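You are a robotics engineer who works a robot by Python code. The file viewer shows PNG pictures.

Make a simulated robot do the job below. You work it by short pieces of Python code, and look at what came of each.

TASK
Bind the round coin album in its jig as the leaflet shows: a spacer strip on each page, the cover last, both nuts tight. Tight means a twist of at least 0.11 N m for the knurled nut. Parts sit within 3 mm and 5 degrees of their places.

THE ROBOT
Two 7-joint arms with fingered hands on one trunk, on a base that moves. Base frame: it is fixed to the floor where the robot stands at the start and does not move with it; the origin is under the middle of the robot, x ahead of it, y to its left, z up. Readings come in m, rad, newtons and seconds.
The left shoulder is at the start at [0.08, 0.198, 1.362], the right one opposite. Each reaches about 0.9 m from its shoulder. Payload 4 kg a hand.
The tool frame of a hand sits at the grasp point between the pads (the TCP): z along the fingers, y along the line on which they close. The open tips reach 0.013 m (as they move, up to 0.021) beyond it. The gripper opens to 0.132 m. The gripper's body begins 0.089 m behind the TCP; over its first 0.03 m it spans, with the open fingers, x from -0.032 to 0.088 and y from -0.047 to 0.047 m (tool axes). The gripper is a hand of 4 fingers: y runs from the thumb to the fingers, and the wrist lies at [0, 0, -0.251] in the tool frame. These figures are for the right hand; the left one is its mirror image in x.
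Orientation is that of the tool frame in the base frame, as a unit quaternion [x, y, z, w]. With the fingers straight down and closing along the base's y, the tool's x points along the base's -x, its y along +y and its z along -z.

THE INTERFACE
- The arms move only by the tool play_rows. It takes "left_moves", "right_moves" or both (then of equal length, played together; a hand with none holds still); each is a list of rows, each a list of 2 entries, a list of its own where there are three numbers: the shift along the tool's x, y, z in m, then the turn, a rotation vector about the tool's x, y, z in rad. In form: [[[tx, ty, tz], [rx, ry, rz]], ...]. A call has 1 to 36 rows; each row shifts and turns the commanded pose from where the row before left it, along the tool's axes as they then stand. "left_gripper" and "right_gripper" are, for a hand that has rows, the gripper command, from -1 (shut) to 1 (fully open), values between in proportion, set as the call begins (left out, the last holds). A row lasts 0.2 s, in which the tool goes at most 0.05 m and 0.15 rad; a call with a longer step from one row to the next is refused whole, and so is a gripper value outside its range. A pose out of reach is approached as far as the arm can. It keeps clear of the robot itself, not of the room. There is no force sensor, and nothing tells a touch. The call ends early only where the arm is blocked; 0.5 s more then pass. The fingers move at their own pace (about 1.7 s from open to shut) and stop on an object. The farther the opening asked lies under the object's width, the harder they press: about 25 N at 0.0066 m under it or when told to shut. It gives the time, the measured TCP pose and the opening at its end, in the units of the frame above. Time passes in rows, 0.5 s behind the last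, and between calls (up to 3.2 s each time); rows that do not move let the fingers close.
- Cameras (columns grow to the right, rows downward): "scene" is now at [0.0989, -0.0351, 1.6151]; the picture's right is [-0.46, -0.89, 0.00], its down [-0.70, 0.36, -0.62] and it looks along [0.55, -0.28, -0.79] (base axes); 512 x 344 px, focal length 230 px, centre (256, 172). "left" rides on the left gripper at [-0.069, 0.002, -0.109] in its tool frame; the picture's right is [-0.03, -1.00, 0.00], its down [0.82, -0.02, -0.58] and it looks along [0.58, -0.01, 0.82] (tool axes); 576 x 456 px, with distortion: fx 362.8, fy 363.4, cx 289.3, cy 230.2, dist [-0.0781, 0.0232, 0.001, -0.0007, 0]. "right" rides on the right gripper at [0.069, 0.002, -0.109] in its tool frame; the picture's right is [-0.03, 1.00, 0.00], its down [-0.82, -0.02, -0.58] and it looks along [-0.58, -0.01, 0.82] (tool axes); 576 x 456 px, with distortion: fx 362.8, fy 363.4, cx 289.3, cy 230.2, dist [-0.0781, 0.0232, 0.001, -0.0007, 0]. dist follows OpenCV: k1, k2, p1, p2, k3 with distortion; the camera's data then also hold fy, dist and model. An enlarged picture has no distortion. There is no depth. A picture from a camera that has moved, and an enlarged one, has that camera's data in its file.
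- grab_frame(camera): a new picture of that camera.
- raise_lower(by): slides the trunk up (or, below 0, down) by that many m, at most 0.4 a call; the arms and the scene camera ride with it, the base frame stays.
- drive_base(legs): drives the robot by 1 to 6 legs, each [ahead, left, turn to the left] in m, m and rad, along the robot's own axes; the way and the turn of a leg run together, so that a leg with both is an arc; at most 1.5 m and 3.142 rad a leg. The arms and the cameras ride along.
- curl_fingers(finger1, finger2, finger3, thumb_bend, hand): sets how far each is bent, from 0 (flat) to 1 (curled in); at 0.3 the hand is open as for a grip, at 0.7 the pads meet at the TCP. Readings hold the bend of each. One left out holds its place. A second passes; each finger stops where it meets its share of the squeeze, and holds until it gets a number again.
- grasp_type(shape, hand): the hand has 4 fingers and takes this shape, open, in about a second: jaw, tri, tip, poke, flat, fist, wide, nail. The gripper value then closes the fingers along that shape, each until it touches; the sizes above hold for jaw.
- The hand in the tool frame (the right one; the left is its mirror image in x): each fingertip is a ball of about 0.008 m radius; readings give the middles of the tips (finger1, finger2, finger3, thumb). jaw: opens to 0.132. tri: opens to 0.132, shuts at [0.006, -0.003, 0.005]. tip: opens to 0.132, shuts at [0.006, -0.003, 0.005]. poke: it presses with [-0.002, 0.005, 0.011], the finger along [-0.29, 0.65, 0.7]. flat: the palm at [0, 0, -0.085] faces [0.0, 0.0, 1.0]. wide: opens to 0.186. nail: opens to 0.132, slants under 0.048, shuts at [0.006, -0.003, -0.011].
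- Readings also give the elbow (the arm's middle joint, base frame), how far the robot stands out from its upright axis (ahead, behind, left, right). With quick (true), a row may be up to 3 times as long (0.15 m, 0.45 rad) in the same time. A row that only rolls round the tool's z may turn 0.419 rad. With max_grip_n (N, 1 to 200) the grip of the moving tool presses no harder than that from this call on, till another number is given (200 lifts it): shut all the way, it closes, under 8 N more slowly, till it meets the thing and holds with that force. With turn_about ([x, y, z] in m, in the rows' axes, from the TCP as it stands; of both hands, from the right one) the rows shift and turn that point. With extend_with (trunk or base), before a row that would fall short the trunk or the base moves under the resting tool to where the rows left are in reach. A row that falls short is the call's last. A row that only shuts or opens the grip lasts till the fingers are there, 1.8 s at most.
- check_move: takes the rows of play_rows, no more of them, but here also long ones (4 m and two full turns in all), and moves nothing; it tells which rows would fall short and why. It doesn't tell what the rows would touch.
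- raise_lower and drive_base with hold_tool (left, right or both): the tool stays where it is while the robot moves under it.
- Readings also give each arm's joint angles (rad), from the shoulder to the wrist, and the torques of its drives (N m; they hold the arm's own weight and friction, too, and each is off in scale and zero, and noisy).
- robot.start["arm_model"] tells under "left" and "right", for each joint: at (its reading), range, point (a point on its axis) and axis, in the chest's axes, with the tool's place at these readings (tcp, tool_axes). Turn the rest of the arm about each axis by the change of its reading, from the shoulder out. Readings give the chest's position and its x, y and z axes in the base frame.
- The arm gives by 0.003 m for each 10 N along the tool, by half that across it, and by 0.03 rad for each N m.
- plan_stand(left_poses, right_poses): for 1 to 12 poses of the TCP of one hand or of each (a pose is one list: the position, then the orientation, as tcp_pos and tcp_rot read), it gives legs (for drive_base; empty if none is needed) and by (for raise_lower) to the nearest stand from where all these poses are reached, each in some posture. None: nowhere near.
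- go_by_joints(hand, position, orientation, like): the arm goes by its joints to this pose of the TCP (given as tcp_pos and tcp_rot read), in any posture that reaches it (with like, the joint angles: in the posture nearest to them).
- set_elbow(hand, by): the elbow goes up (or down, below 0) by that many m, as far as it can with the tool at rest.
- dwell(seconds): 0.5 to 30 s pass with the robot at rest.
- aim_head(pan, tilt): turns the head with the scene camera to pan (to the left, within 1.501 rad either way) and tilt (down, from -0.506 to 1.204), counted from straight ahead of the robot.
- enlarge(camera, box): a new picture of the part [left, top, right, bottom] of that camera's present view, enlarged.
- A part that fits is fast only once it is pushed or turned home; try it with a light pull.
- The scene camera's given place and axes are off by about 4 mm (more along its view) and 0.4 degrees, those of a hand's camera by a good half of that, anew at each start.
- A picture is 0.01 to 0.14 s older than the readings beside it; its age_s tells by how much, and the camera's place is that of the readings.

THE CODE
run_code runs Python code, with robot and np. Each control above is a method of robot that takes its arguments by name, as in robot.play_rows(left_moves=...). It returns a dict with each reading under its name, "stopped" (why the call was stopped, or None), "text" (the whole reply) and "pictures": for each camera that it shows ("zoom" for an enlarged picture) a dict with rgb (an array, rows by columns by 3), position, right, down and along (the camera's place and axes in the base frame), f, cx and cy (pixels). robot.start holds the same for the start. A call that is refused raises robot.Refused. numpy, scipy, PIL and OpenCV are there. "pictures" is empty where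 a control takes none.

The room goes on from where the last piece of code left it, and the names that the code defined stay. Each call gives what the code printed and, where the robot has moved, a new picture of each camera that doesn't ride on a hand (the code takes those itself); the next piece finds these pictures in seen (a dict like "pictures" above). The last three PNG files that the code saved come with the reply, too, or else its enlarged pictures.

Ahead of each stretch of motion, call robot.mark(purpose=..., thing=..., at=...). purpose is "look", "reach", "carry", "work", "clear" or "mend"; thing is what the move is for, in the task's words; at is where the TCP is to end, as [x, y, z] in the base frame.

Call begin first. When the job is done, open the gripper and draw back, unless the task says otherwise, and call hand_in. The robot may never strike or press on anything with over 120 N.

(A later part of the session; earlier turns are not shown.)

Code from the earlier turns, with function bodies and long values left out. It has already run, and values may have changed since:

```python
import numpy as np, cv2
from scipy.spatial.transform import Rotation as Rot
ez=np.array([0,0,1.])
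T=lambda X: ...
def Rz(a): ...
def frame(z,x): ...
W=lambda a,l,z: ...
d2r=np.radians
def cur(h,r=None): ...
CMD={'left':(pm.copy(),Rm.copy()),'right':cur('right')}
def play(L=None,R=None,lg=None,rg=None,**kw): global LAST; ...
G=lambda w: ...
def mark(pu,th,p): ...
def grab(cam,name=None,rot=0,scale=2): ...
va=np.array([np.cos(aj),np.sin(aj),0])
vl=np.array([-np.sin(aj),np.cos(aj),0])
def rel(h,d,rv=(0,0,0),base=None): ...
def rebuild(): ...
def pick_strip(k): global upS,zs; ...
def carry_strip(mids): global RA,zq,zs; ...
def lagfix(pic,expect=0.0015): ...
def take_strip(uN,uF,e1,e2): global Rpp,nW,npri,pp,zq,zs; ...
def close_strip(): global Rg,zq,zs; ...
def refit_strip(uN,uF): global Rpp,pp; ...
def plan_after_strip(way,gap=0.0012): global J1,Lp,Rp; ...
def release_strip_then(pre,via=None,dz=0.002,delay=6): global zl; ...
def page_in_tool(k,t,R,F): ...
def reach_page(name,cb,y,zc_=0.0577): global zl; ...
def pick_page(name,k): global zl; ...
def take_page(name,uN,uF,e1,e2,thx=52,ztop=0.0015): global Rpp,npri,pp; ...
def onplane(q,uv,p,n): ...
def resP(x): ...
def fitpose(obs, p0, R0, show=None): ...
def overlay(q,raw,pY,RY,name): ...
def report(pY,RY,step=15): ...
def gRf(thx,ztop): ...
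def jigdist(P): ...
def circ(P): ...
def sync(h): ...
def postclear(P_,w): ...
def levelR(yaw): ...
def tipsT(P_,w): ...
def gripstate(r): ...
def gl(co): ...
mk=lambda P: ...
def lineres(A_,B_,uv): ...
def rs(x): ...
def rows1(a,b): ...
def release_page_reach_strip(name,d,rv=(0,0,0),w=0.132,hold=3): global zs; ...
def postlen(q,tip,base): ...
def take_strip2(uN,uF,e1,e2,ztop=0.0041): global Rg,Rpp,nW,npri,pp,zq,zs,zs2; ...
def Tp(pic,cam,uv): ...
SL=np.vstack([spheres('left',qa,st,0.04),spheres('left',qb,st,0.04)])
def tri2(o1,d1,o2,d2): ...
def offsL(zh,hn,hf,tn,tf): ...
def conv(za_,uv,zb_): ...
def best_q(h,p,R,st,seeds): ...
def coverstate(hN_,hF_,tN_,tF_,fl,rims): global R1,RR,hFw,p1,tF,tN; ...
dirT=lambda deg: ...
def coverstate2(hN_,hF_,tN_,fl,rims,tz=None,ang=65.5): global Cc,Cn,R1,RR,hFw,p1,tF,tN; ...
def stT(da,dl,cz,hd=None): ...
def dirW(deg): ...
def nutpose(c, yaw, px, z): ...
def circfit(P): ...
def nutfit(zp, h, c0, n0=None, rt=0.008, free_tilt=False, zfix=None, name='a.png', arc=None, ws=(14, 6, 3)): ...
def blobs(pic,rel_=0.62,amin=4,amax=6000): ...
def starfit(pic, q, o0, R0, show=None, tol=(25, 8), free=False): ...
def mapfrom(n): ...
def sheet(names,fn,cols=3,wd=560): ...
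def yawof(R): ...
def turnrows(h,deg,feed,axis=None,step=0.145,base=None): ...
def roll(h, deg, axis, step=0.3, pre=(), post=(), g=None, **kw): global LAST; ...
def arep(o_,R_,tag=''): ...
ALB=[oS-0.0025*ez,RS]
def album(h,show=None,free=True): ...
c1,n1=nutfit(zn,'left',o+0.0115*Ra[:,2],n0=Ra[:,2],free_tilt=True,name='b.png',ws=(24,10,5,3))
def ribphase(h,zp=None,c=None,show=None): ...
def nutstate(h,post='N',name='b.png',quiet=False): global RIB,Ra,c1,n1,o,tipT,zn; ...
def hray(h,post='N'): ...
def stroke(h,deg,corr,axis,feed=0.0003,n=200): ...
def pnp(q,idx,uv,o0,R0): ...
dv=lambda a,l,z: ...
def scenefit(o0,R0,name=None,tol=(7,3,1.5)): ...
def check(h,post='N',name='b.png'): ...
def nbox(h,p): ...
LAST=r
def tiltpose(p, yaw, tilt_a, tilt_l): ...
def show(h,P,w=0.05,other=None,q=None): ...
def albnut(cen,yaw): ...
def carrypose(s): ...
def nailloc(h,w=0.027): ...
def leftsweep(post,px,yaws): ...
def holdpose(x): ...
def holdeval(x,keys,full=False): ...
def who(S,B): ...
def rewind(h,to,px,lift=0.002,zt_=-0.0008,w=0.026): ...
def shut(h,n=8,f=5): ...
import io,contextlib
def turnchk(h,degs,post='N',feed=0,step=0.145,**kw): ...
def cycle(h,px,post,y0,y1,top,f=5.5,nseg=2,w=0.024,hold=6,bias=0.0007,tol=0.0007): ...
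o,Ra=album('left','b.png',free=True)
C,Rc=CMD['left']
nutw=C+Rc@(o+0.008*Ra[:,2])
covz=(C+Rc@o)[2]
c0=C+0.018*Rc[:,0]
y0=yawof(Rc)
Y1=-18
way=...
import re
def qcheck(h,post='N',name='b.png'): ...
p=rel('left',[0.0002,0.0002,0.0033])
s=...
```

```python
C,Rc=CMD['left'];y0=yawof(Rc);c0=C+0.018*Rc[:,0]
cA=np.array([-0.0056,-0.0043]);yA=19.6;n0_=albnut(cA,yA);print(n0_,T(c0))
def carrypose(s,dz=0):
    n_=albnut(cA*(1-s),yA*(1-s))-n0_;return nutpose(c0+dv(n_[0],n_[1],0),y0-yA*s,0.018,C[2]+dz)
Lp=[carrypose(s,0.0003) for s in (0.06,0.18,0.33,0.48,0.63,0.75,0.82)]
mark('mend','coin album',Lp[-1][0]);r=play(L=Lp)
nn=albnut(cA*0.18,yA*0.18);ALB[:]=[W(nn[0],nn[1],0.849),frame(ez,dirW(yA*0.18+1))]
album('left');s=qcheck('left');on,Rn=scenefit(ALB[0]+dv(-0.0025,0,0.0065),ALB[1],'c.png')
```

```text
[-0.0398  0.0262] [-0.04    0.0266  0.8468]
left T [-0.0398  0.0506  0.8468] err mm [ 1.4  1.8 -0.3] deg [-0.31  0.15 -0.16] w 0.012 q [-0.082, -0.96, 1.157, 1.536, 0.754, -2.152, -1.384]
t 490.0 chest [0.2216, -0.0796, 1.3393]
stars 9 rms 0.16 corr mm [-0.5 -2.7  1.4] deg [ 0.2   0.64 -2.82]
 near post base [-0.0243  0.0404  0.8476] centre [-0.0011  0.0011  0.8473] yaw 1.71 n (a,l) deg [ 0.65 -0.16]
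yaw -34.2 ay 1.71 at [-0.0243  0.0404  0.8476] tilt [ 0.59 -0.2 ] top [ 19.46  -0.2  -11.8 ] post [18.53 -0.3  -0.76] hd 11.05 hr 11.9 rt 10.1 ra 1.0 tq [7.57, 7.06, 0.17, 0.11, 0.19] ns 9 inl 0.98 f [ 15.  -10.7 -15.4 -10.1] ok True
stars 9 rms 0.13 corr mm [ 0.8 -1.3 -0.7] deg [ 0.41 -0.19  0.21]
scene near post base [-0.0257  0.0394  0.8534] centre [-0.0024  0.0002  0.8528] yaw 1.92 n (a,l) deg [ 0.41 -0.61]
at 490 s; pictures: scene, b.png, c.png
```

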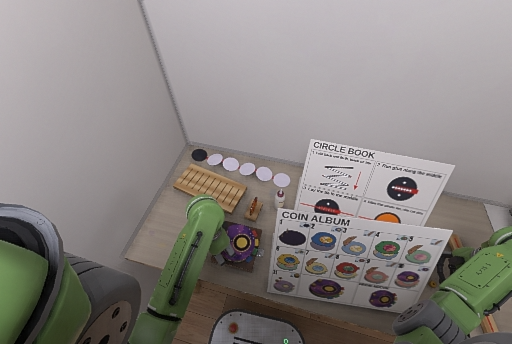

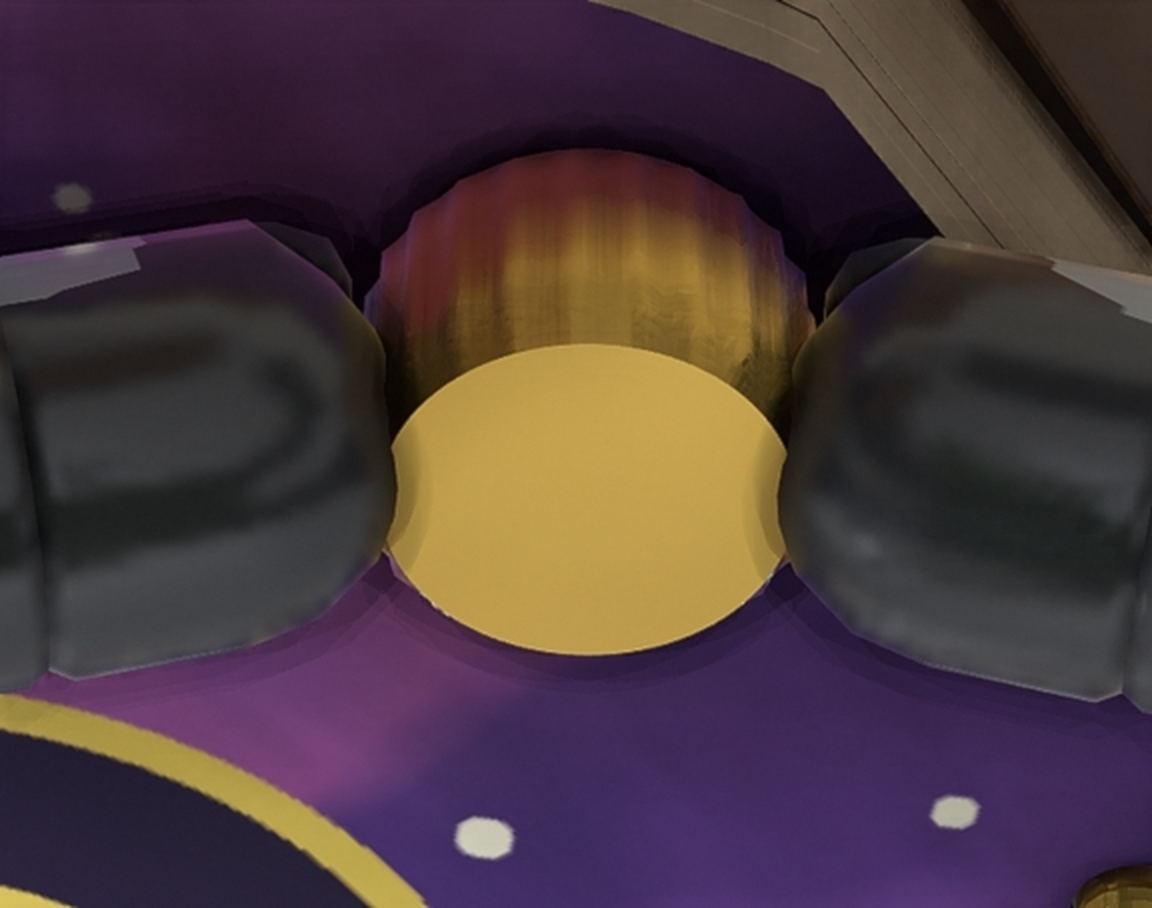

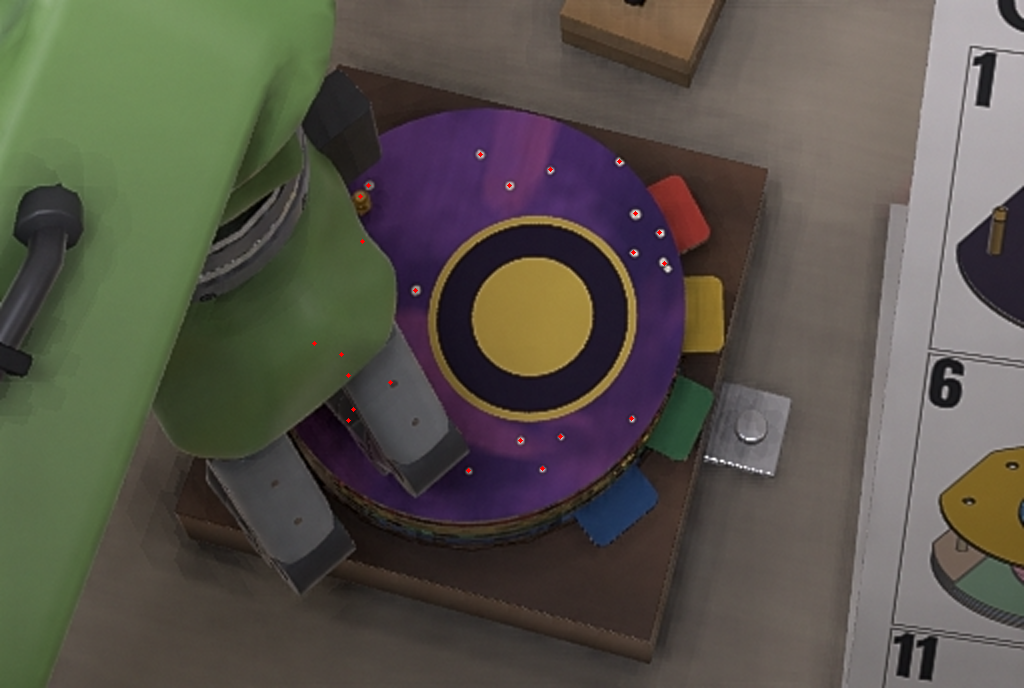

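```python
def step(h,deg,post='N',pre=(),**kw):
    with contextlib.redirect_stdout(io.StringIO()):r=roll(h,deg,(c1+tipT)/2,step=0.075,pre=pre,**kw)
    if r['stopped']:print('STOPPED',r['stopped'])
    return qcheck(h,post)
s1=step('left',8,pre=[[0.0004,0,0.0009],[0,0,0.0008]])
if s1['ok'] and abs(s1['top'][0]-s['top'][0])<1.2 and np.abs(s1['tilt']).max()<1.3:s2=step('left',8)
```

```text
yaw -42.3 ay 1.61 at [-0.0221  0.0397  0.8478] tilt [ 0.7  -0.27] top [ 19.22  -0.15 -13.12] post [18.27 -0.23 -2.22] hd 10.91 hr 11.8 rt 7.1 ra 6.0 tq [6.98, 6.33, 0.45, 0.21, 0.18] ns 10 inl 0.97 f [ 15.7 -10.9 -15.9 -11.4] ok True
yaw -50.1 ay 2.06 at [-0.0239  0.0394  0.8472] tilt [ 0.46 -0.53] top [ 19.21  -0.27 -13.03] post [18.21 -0.3  -2.16] hd 10.89 hr 11.83 rt 7.1 ra 14.2 tq [6.06, 5.83, 0.61, 0.13, 0.16] ns 11 inl 0.98 f [ 13.9 -10.5 -15.  -10.8] ok True
at 492 s; pictures: scene, b.png
```

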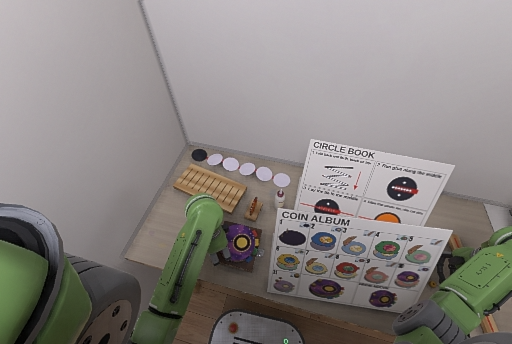

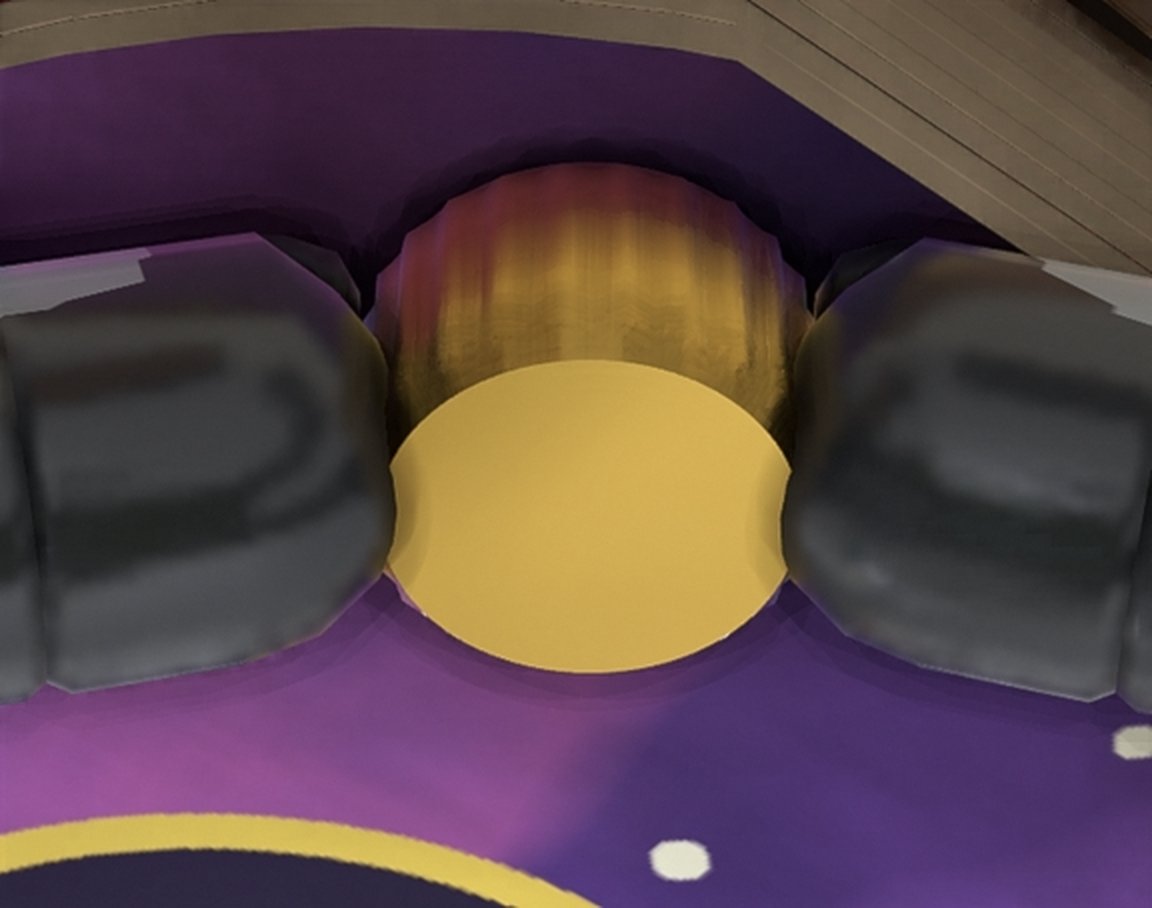

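```python
ZB=-0.0107
def tpose(P,yaw,px,tilt=3):
    R=frame(-ez,dirW(yaw))@Rot.from_rotvec([0,-np.sign(px)*d2r(tilt),0]).as_matrix();return P-R@[px,0,ZB],R
p_,R_=tpose(np.zeros(3),0,0.018);print('idle pair height',(p_+R_@[-0.018,0,ZB])[2])
def nutP(h,below):   # point on the nut's axis, 'below' under its top, in the commanded frame
    n=Ra[:,2];top=c1.copy();top[:2]=(c1[:2]+(tipT+0.011*n)[:2])/2;C,Rc=CMD[h];return C+Rc@(top-below*n)
def hplay(h,ps,pu='work',g=None,**kw):
    mark(pu,'knurled nut',ps[-1][0]);a={h[0].upper():ps}
    if g is not None:a[h[0]+'g']=g
    with contextlib.redirect_stdout(io.StringIO()):r=play(**a,**kw)
    if r['stopped']:print('STOPPED',r['stopped'],r['text'][:300])
    return r
def rew(h,px,post,y0,clear,w=0.024,tilt=3):
    # swing back with the pinch open; 'clear' is the cover's wanted z in the tool
    y=yawof(CMD[h][1]);below=(tipT[2]-c1[2])-(clear-ZB);P=nutP(h,below);n=int(np.ceil(abs(d2r(y0-y))/0.28))
    ps=[CMD[h]]+[tpose(P+0.0008*ez*(k<n),y+(y0-y)*k/n,px,tilt) for k in range(n+1)]
    r=hplay(h,ps,'work',G(w),max_grip_n=200,quick=True);return qcheck(h,post)
s=rew('left',0.0183,'N',58,-0.0012);grab('left','a.png',0,2);
```

```text
idle pair height 0.001884094424745979
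yaw 58.0 ay 2.41 at [-0.0231  0.0378  0.8477] tilt [0.1  0.08] top [ 19.59  -0.31 -11.52] post [19.16 -0.42 -1.31] hd 10.17 hr 11.36 rt 10.0 ra 14.3 tq [7.77, 6.79, 0.04, -0.13, 0.27] ns 15 inl 0.97 f [ 19.7 -11.5 -20.6 -11.2] ok True
at 495 s; pictures: scene, b.png, a.png
```

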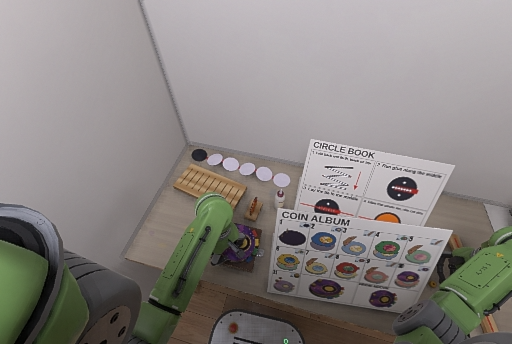

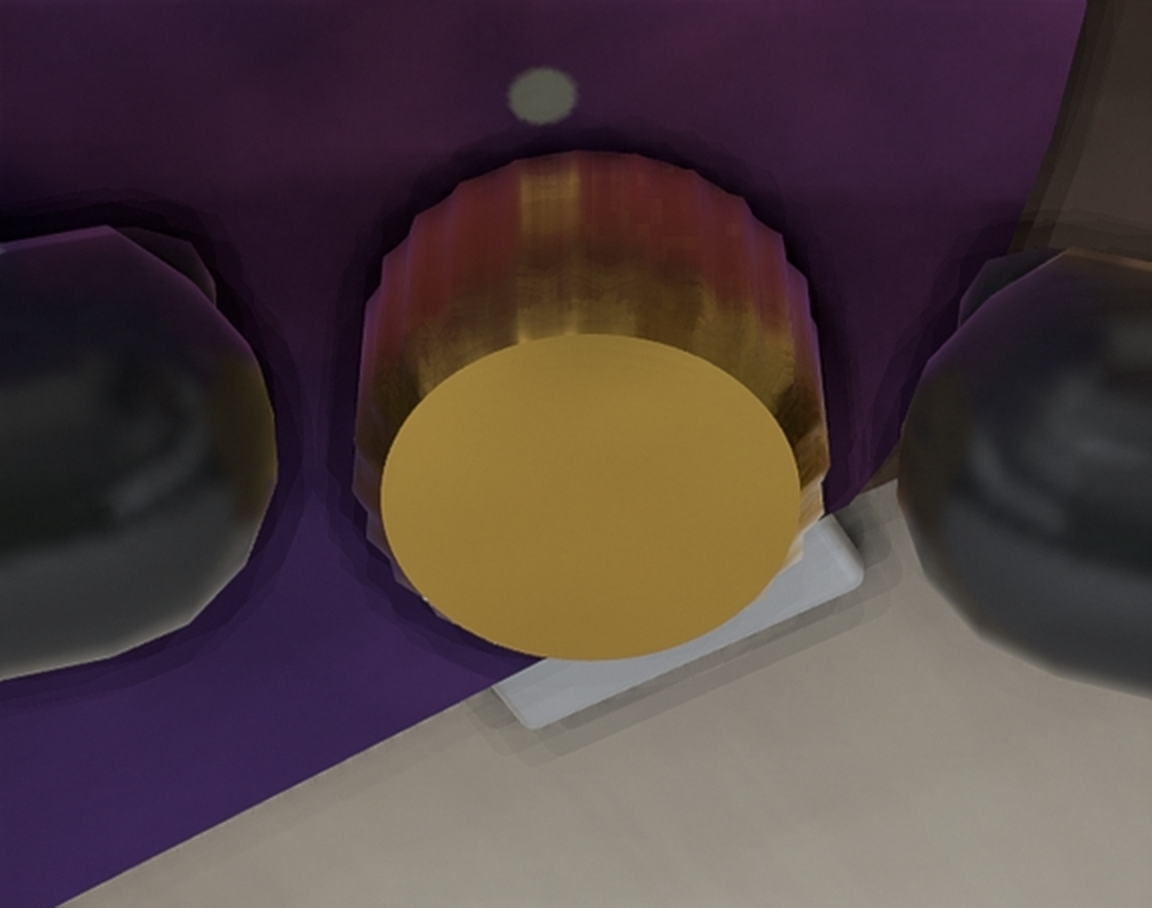

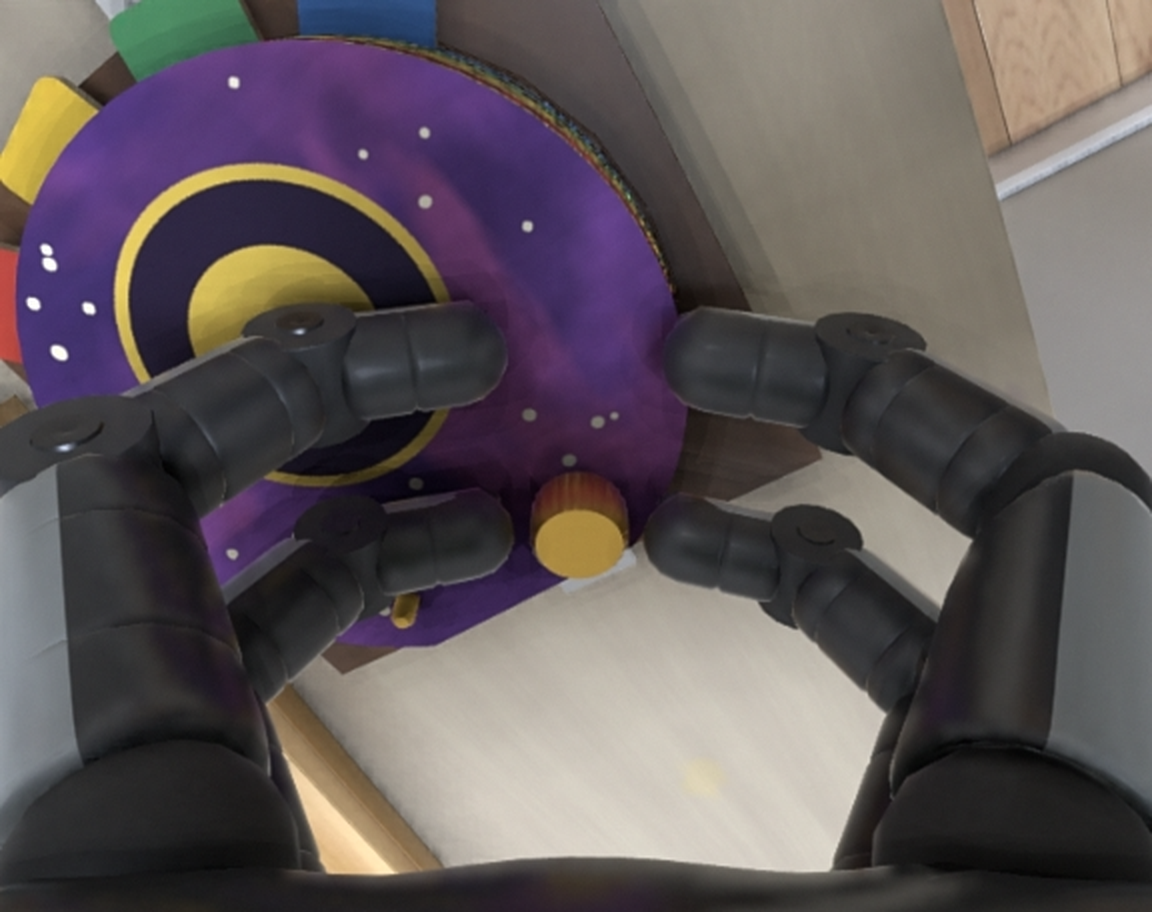

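```python
def strokes(h,px,post,degs,top=-0.0121,w=0.012,f=5.5,tilt=3,close=True):
    s0=qcheck(h,post);y=yawof(CMD[h][1]);P=nutP(h,ZB-top)
    if close:
        p=tpose(P,y,px,tilt);dlt=CMD[h][1].T@(p[0]-CMD[h][0])
        if abs(dlt[0])<0.0007 and abs(dlt[2])<0.0003:p=CMD[h]
        hplay(h,[p,p,p,p],'reach',G(w),max_grip_n=f);s0=qcheck(h,post)
        if not s0['ok']:print('BAD GRIP');return False
    for dg in degs:
        C,Rc=CMD[h];c=C+Rc@np.r_[(c1[:2]+(tipT+0.011*Ra[:,2])[:2])/2,ZB];n=int(np.ceil(d2r(dg)/0.14))
        ps=[(c+Rz(-d2r(dg)*k/n)@(C-c),Rz(-d2r(dg)*k/n)@Rc) for k in range(1,n+1)]
        r=hplay(h,ps);s=qcheck(h,post);slip=(s0['rt']-s['rt']+3)%15-3
        if r['stopped'] or not s['ok'] or abs(s['top'][0]-s0['top'][0])>1.3 or abs(s['ay'])>3.6 or np.abs(s['tilt']).max()>1.5 or slip>4:print('CHANGE slip',round(slip,1));return False
        s0=s
    print('t',LAST['time']);return True
strokes('left',0.0183,'N',[37.5]*3)
```

```text
yaw 58.0 ay 2.41 at [-0.0231  0.0378  0.8477] tilt [0.1  0.08] top [ 19.62  -0.31 -11.48] post [19.16 -0.42 -1.31] hd 10.14 hr 11.36 rt 10.0 ra 14.3 tq [7.77, 6.79, 0.04, -0.13, 0.27] ns 15 inl 0.96 f [ 19.7 -11.5 -20.6 -11.2] ok True
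yaw 57.9 ay 2.8 at [-0.0245  0.0381  0.8474] tilt [ 0.05 -0.35] top [ 17.94  -0.07 -12.66] post [17.54 -0.25 -2.56] hd 10.07 hr 11.35 rt 9.6 ra 14.5 tq [7.81, 6.73, 0.05, -0.17, 0.18] ns 14 inl 0.96 f [ 15.1 -10.6 -15.3 -12.2] ok True
yaw 20.4 ay 2.23 at [-0.0251  0.0392  0.8477] tilt [ 0.42 -0.36] top [ 17.88  -0.23 -13.36] post [17.57 -0.39 -2.47] hd 10.86 hr 11.94 rt 4.7 ra 1.5 tq [7.09, 6.29, 0.01, -0.06, 0.23] ns 9 inl 0.94 f [ 14.7 -10.5 -14.4 -11.3] ok True
CHANGE slip 4.9
at 497 s; pictures: scene, b.png
```

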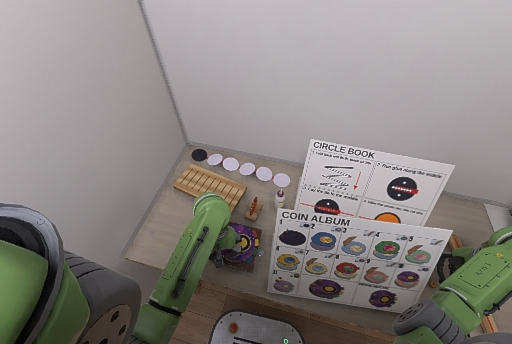

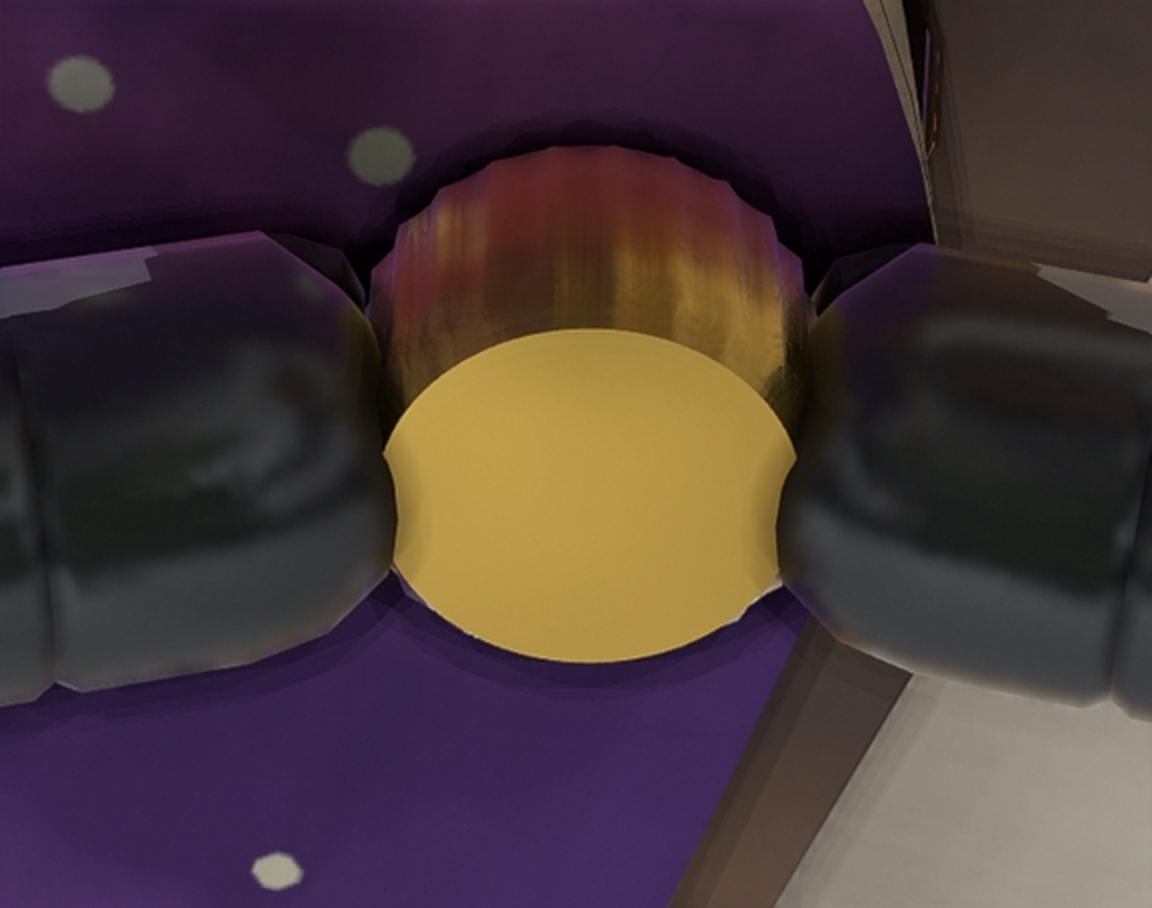

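```python
strokes('left',0.0183,'N',[37.5]*2,close=False)
```

```text
yaw 20.4 ay 2.22 at [-0.0251  0.0392  0.8477] tilt [ 0.42 -0.35] top [ 17.9   -0.23 -13.34] post [17.57 -0.39 -2.46] hd 10.85 hr 11.95 rt 4.7 ra 1.5 tq [7.09, 6.29, 0.01, -0.06, 0.23] ns 9 inl 0.92 f [ 14.7 -10.5 -14.4 -11.3] ok True
yaw -17.3 ay 2.14 at [-0.0251  0.0401  0.849 ] tilt [ 0.52 -0.19] top [ 17.44  -0.39 -13.36] post [17.05 -0.44 -2.15] hd 11.19 hr 12.28 rt 6.2 ra 10.6 tq [6.97, 6.17, 0.13, -0.15, 0.21] ns 13 inl 0.97 f [ 14.7 -10.5 -15.4 -10.2] ok True
yaw -54.6 ay 2.29 at [-0.0235  0.0396  0.8477] tilt [ 0.56 -0.46] top [ 16.62  -0.1  -13.5 ] post [16.12 -0.29 -2.12] hd 11.35 hr 12.48 rt 8.5 ra 5.4 tq [7.19, 7.03, -0.23, -0.22, 0.27] ns 13 inl 0.92 f [ 14.7 -10.5 -14.1 -11.3] ok True
t 500.2
at 500 s; pictures: scene, b.png
```

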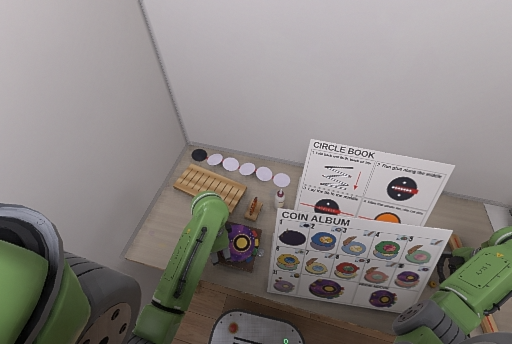

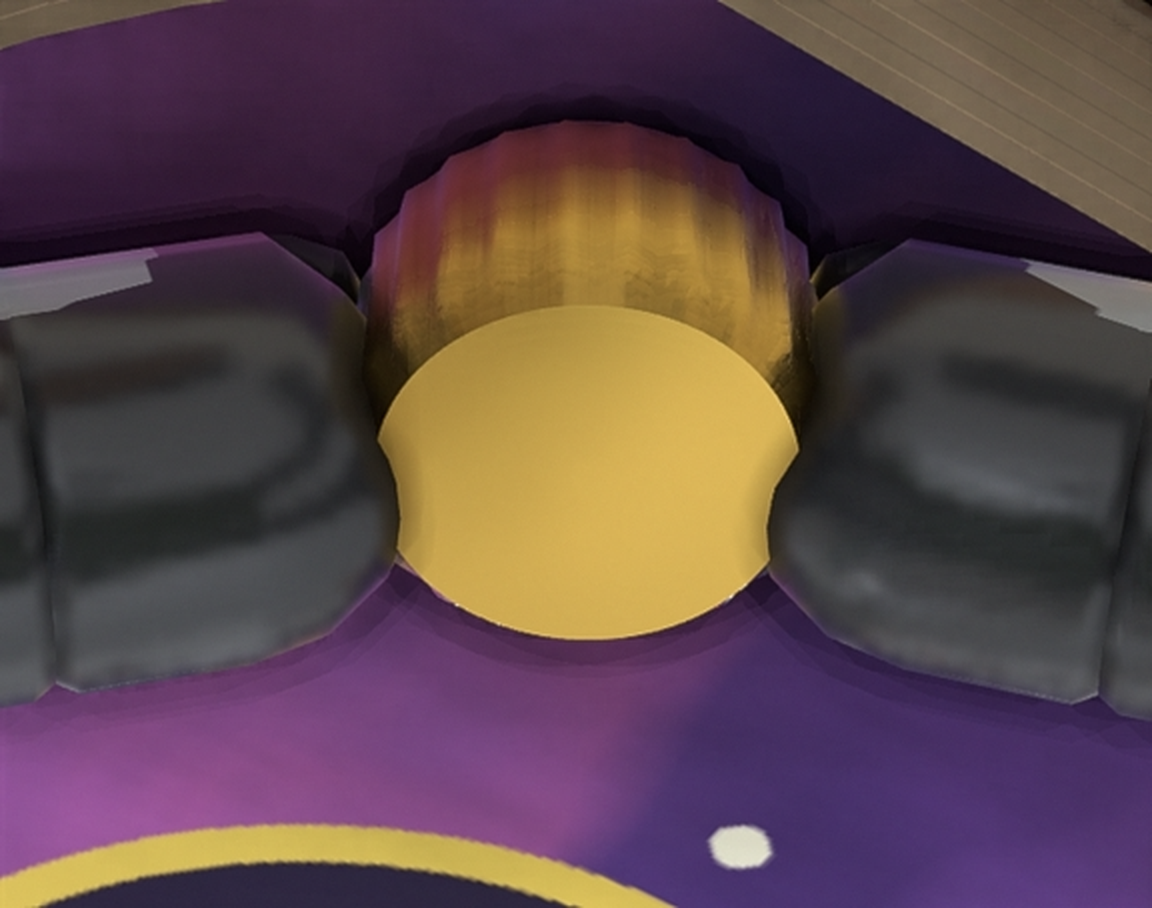

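```python
s=rew('left',0.0183,'N',58,-0.0016)
```

```text
yaw 57.9 ay 2.4 at [-0.0256  0.0385  0.8476] tilt [ 0.12 -0.34] top [ 18.33   0.56 -13.03] post [18.24  0.17 -2.67] hd 10.34 hr 11.28 rt 0.6 ra 5.0 tq [7.69, 7.06, 0.12, -0.06, 0.17] ns 15 inl 0.98 f [ 19.6 -11.3 -19.1 -11.2] ok True
at 503 s; pictures: scene, b.png
```

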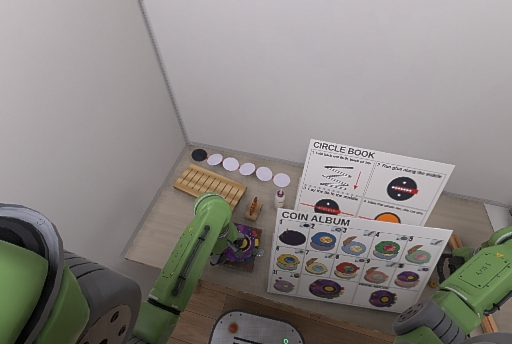

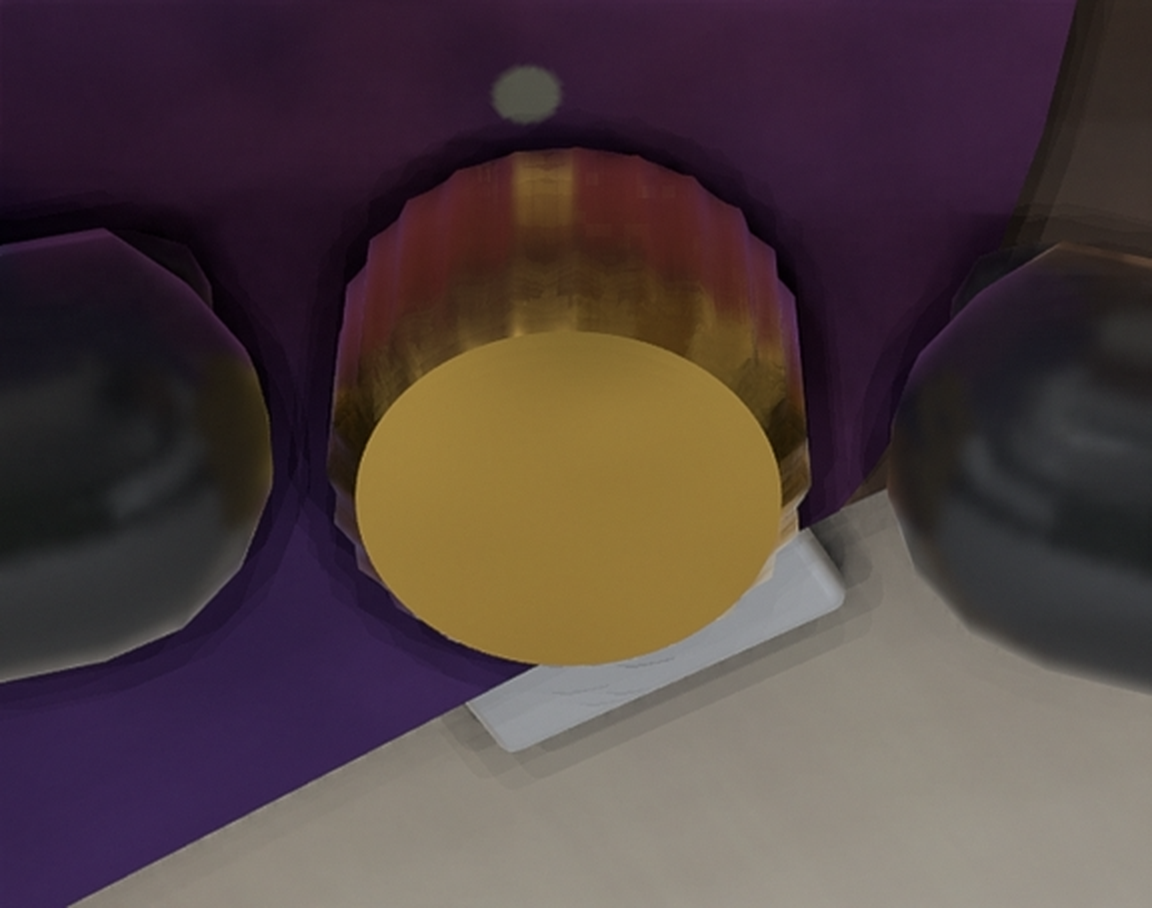

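```python
strokes('left',0.0188,'N',[37.5]*3,top=-0.0124,w=0.011,f=7)
```

```text
yaw 57.9 ay 2.4 at [-0.0256  0.0385  0.8476] tilt [ 0.12 -0.34] top [ 18.33   0.56 -13.03] post [18.24  0.17 -2.67] hd 10.34 hr 11.28 rt 0.6 ra 5.0 tq [7.69, 7.06, 0.12, -0.06, 0.17] ns 15 inl 0.98 f [ 19.6 -11.3 -19.1 -11.2] ok True
yaw 57.7 ay 2.45 at [-0.025   0.0386  0.8468] tilt [ 0.19 -0.29] top [ 19.35   0.26 -12.19] post [19.24 -0.14 -1.94] hd 10.23 hr 11.2 rt 0.5 ra 5.2 tq [7.89, 6.79, 0.08, -0.14, 0.19] ns 13 inl 0.97 f [ 15.3 -12.5 -15.2 -11.6] ok True
yaw 20.3 ay 2.37 at [-0.0258  0.0394  0.8472] tilt [ 0.68 -0.17] top [ 18.9   -0.35 -12.25] post [18.72 -0.89 -1.52] hd 10.72 hr 11.5 rt 5.0 ra 2.1 tq [7.51, 5.74, 0.24, -0.08, 0.18] ns 8 inl 0.97 f [ 14.1 -10.6 -14.3 -10. ] ok True
CHANGE slip 10.5
at 506 s; pictures: scene, b.png
```

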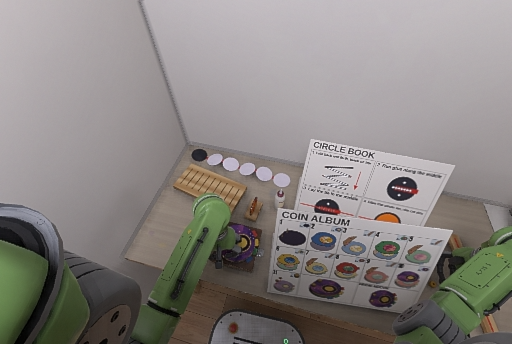

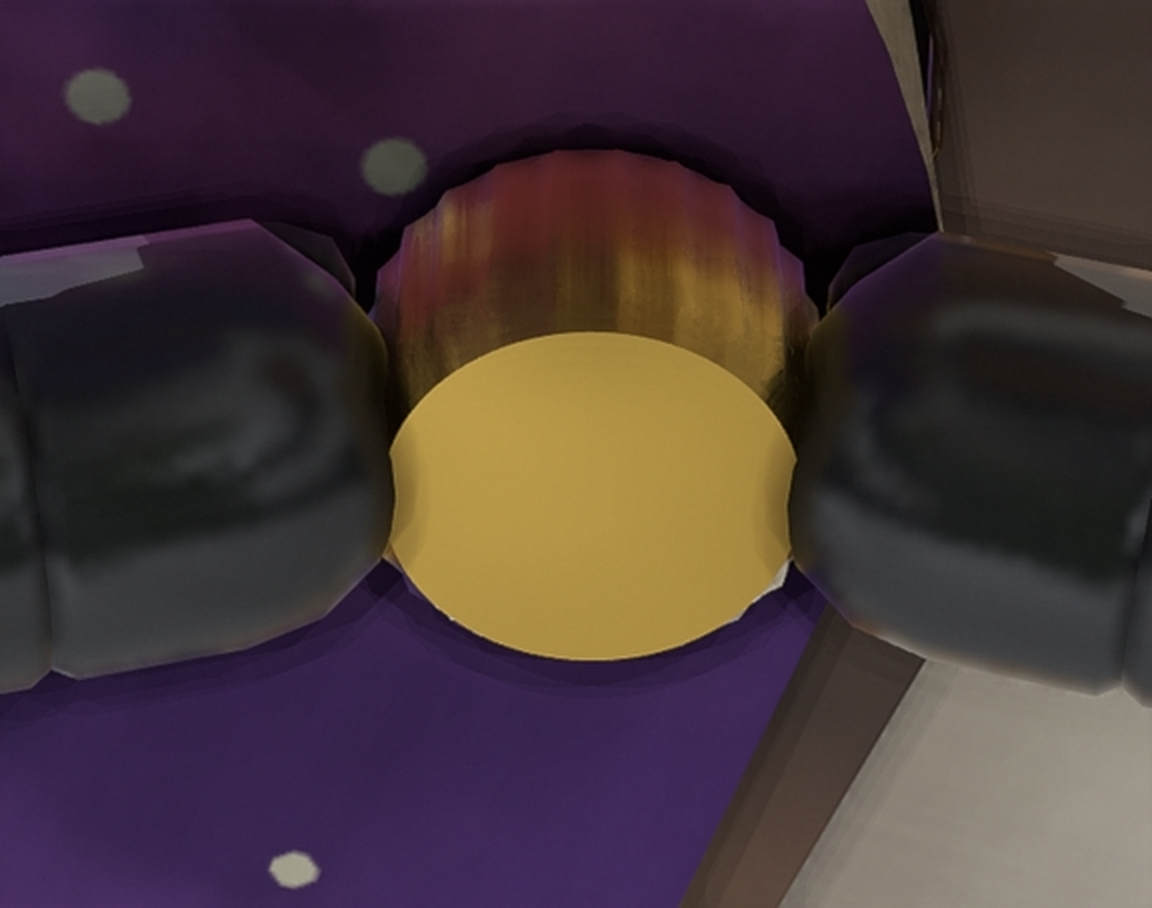

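```python
strokes('left',0.0188,'N',[37.5]*2,close=False)
```

```text
yaw 20.3 ay 2.38 at [-0.0258  0.0394  0.8472] tilt [ 0.68 -0.19] top [ 18.91  -0.35 -12.23] post [18.72 -0.89 -1.53] hd 10.69 hr 11.49 rt 4.9 ra 2.0 tq [7.51, 5.74, 0.24, -0.08, 0.18] ns 8 inl 0.98 f [ 14.1 -10.6 -14.3 -10. ] ok True
yaw -17.3 ay 2.07 at [-0.0256  0.0392  0.8468] tilt [ 0.26 -0.38] top [ 18.89  -0.25 -12.29] post [18.51 -0.64 -1.57] hd 10.69 hr 11.75 rt 3.3 ra 7.6 tq [7.23, 6.78, 0.29, -0.05, 0.13] ns 13 inl 0.96 f [ 14.1 -10.6 -14.3 -10. ] ok True
yaw -54.8 ay 1.5 at [-0.0256  0.0389  0.8487] tilt [ 0.02 -0.49] top [ 19.37  -0.21 -12.12] post [19.05 -0.41 -1.32] hd 10.77 hr 11.68 rt 1.8 ra 13.1 tq [6.97, 6.42, -0.23, -0.47, 0.22] ns 12 inl 0.94 f [ 14.6 -10.9 -13.8 -10.5] ok True
t 508.8
at 509 s; pictures: scene, b.png
```

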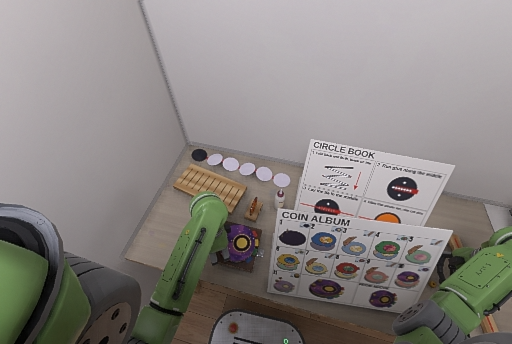

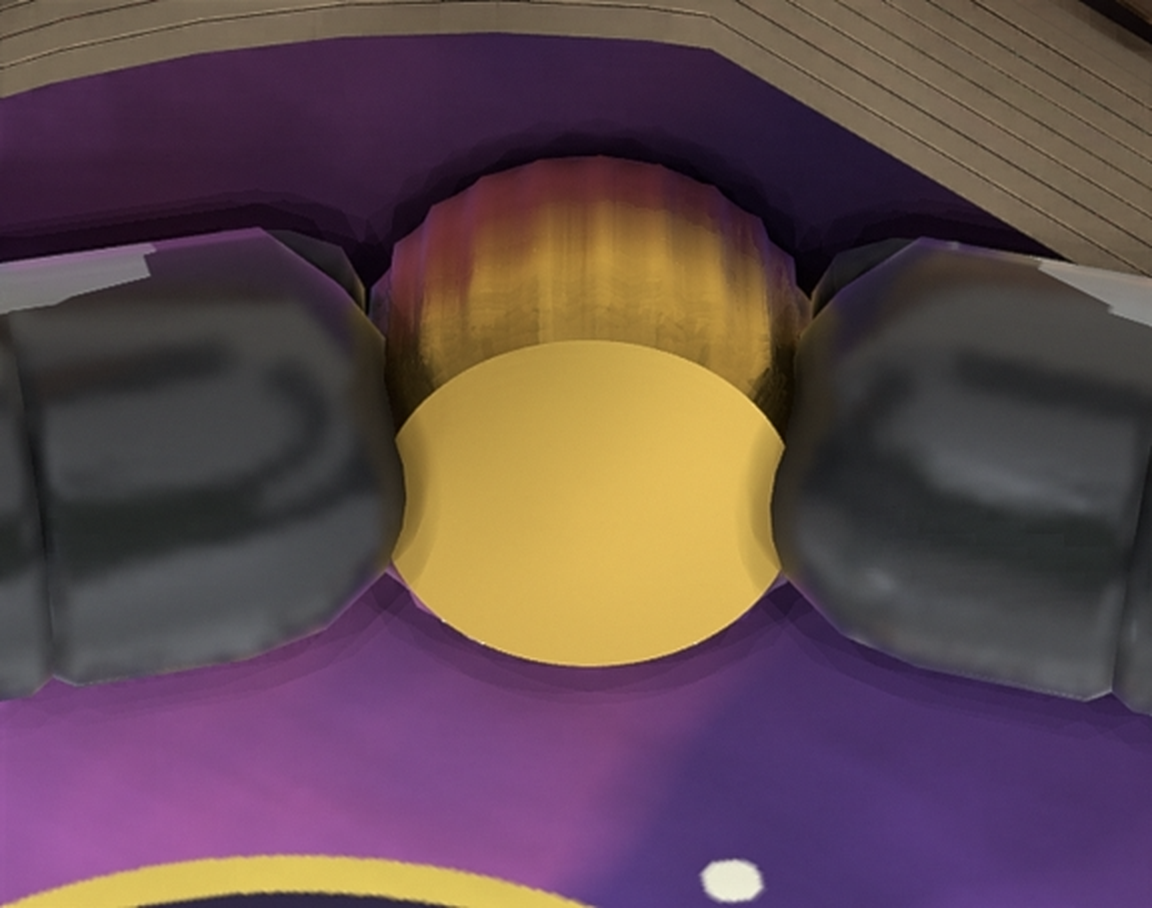

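```python
def strokes(h,px,post,degs,top=-0.0124,w=0.011,f=7,tilt=3,close=True):
    s0=SL[0];y=yawof(CMD[h][1]);P=nutP(h,ZB-top)
    if close:
        p=tpose(P,y,px,tilt);dlt=CMD[h][1].T@(p[0]-CMD[h][0])
        if abs(dlt[0])<0.0009 and abs(dlt[2])<0.0004:p=CMD[h]
        else:p=(CMD[h][0]+0.7*(p[0]-CMD[h][0]),p[1])
        hplay(h,[p]*5,'reach',G(w),max_grip_n=f);s0=SL[0]=qcheck(h,post)
        if not s0['ok']:print('BAD GRIP');return False
    for i,dg in enumerate(degs):
        C,Rc=CMD[h];c=C+Rc@np.r_[(c1[:2]+(tipT+0.011*Ra[:,2])[:2])/2,ZB];n=int(np.ceil(d2r(dg)/0.14))
        ps=[(c+Rz(-d2r(dg)*k/n)@(C-c),Rz(-d2r(dg)*k/n)@Rc) for k in range(1,n+1)]
        r=hplay(h,ps);s=SL[0]=qcheck(h,post);slip=(s0['rt']-s['rt']+3)%15-3
        if r['stopped'] or not s['ok'] or abs(s['top'][0]-s0['top'][0])>1.3 or abs(s['ay'])>3.6 or abs(s['ay']-s0['ay'])>1.6 or np.abs(s['tilt']).max()>1.5 or (slip>4 and not(close and i==0)):print('CHANGE slip',round(slip,1));return False
        s0=s
    print('t',LAST['time']);return True
SL=[None]
SL[0]=rew('left',0.0183,'N',58,-0.0014)
if SL[0]['ok']:strokes('left',0.0188,'N',[37.5]*3,top=-0.0122)
```

```text
yaw 57.9 ay 2.82 at [-0.0253  0.0387  0.8486] tilt [-0.77 -1.03] top [ 18.98  -0.75 -13.08] post [19.02 -1.   -2.73] hd 10.32 hr 11.3 rt 7.8 ra 12.6 tq [7.05, 6.62, 0.03, 0.03, 0.17] ns 16 inl 0.96 f [ 20.2 -10.8 -20.2 -11.2] ok True
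yaw 57.7 ay 2.53 at [-0.0252  0.039   0.848 ] tilt [-0.64 -1.  ] top [ 19.51  -0.2  -12.34] post [19.23 -0.61 -2.2 ] hd 10.09 hr 11.48 rt 3.7 ra 8.5 tq [7.82, 6.19, 0.1, 0.05, 0.17] ns 14 inl 0.9 f [ 14.4  -9.9 -13.2 -10.6] ok True
yaw 19.9 ay 1.75 at [-0.0251  0.0394  0.848 ] tilt [ 0.35 -0.13] top [ 19.21   0.31 -11.55] post [18.53 -0.09 -1.03] hd 10.47 hr 12.01 rt 5.9 ra 2.7 tq [7.55, 6.11, -0.19, -0.22, 0.31] ns 9 inl 0.88 f [ 14.4  -9.9 -14.1 -10.6] ok True
yaw -17.4 ay 1.04 at [-0.0252  0.0392  0.8478] tilt [ 0.21 -0.05] top [ 20.33  -0.37 -12.02] post [19.41 -0.49 -1.38] hd 10.59 hr 12.28 rt 15.0 ra 3.4 tq [7.35, 6.39, -0.37, -0.12, 0.22] ns 13 inl 0.91 f [ 14.4  -9.9 -14.2  -9.4] ok True
CHANGE slip 5.9
at 517 s; pictures: scene, b.png
```

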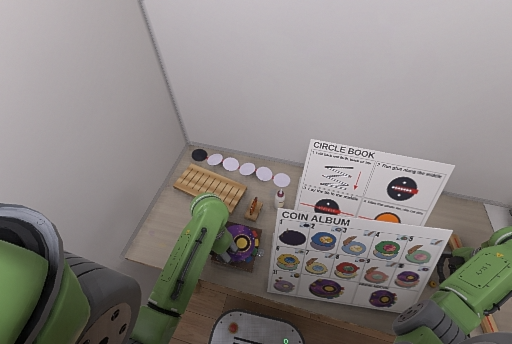

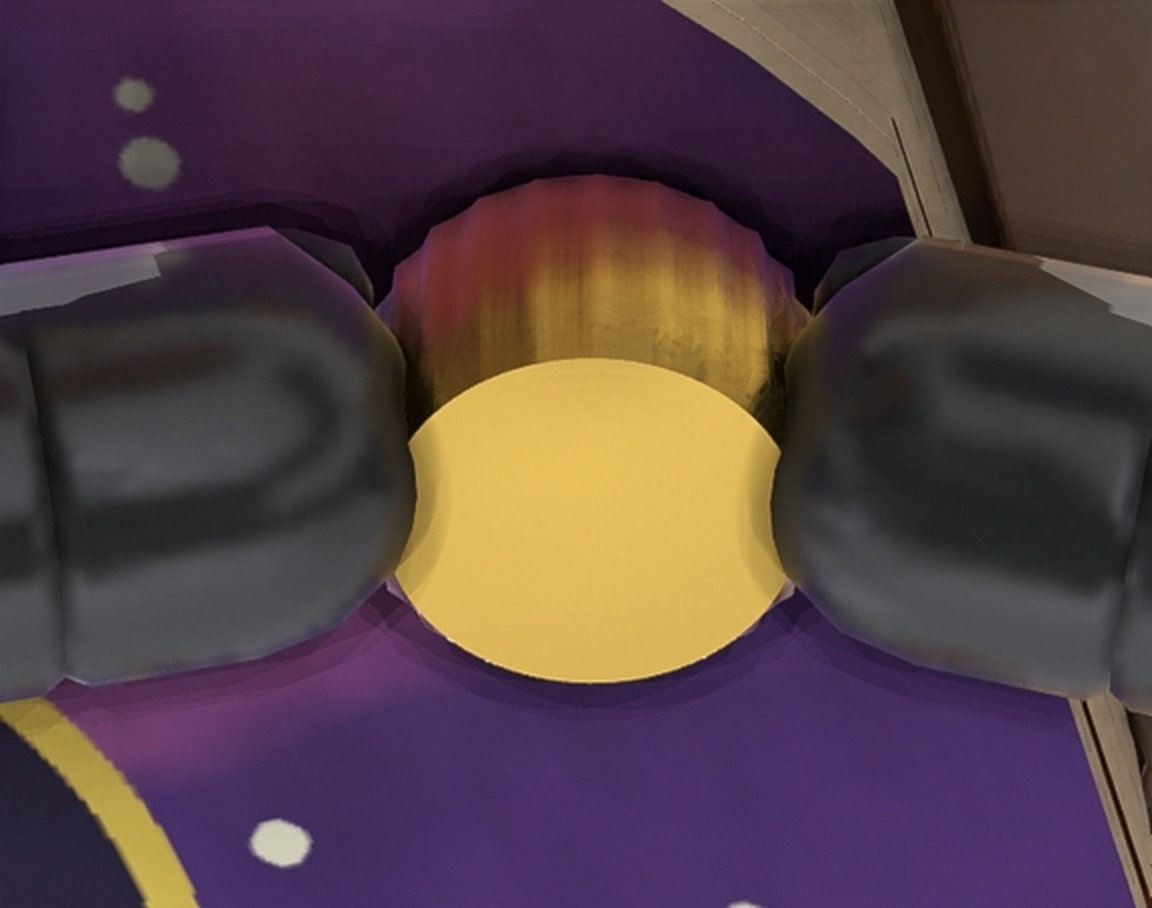

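```python
def vturn(h,dg,post='N',down=0,dx=0,pre=0,**kw):
    C,Rc=CMD[h];c=C+Rc@np.r_[(c1[:2]+(tipT+0.011*Ra[:,2])[:2])/2,ZB];n=max(1,int(np.ceil(abs(d2r(dg))/0.1)));sh=-down*ez+dx*Rc[:,0]
    ps=[(C+sh,Rc)]*pre+[(c+Rz(-d2r(dg)*k/n)@(C-c)+sh,Rz(-d2r(dg)*k/n)@Rc) for k in range(1,n+1)]
    r=hplay(h,ps,**kw);SL[0]=qcheck(h,post);return SL[0]
for i in range(2):
    s=vturn('left',5,down=0.0005)
    if not s['ok']:break
```

```text
yaw -22.2 ay 0.39 at [-0.0243  0.039   0.8479] tilt [ 0.3  -0.25] top [ 20.67  -0.27 -12.43] post [19.67 -0.34 -1.84] hd 10.54 hr 12.29 rt 10.6 ra 3.2 tq [7.47, 5.91, -0.07, -0.2, 0.17] ns 14 inl 0.92 f [ 13.6 -10.3 -14.3 -11.5] ok True
yaw -27.3 ay 0.25 at [-0.025   0.0409  0.8467] tilt [ 0.35 -0.08] top [ 20.78  -0.2  -12.56] post [19.83 -0.16 -1.84] hd 10.66 hr 12.42 rt 5.7 ra 3.3 tq [7.28, 6.12, -0.1, -0.16, 0.18] ns 14 inl 0.92 f [ 13.6 -10.3 -14.3 -11.5] ok True
at 518 s; pictures: scene, b.png
```

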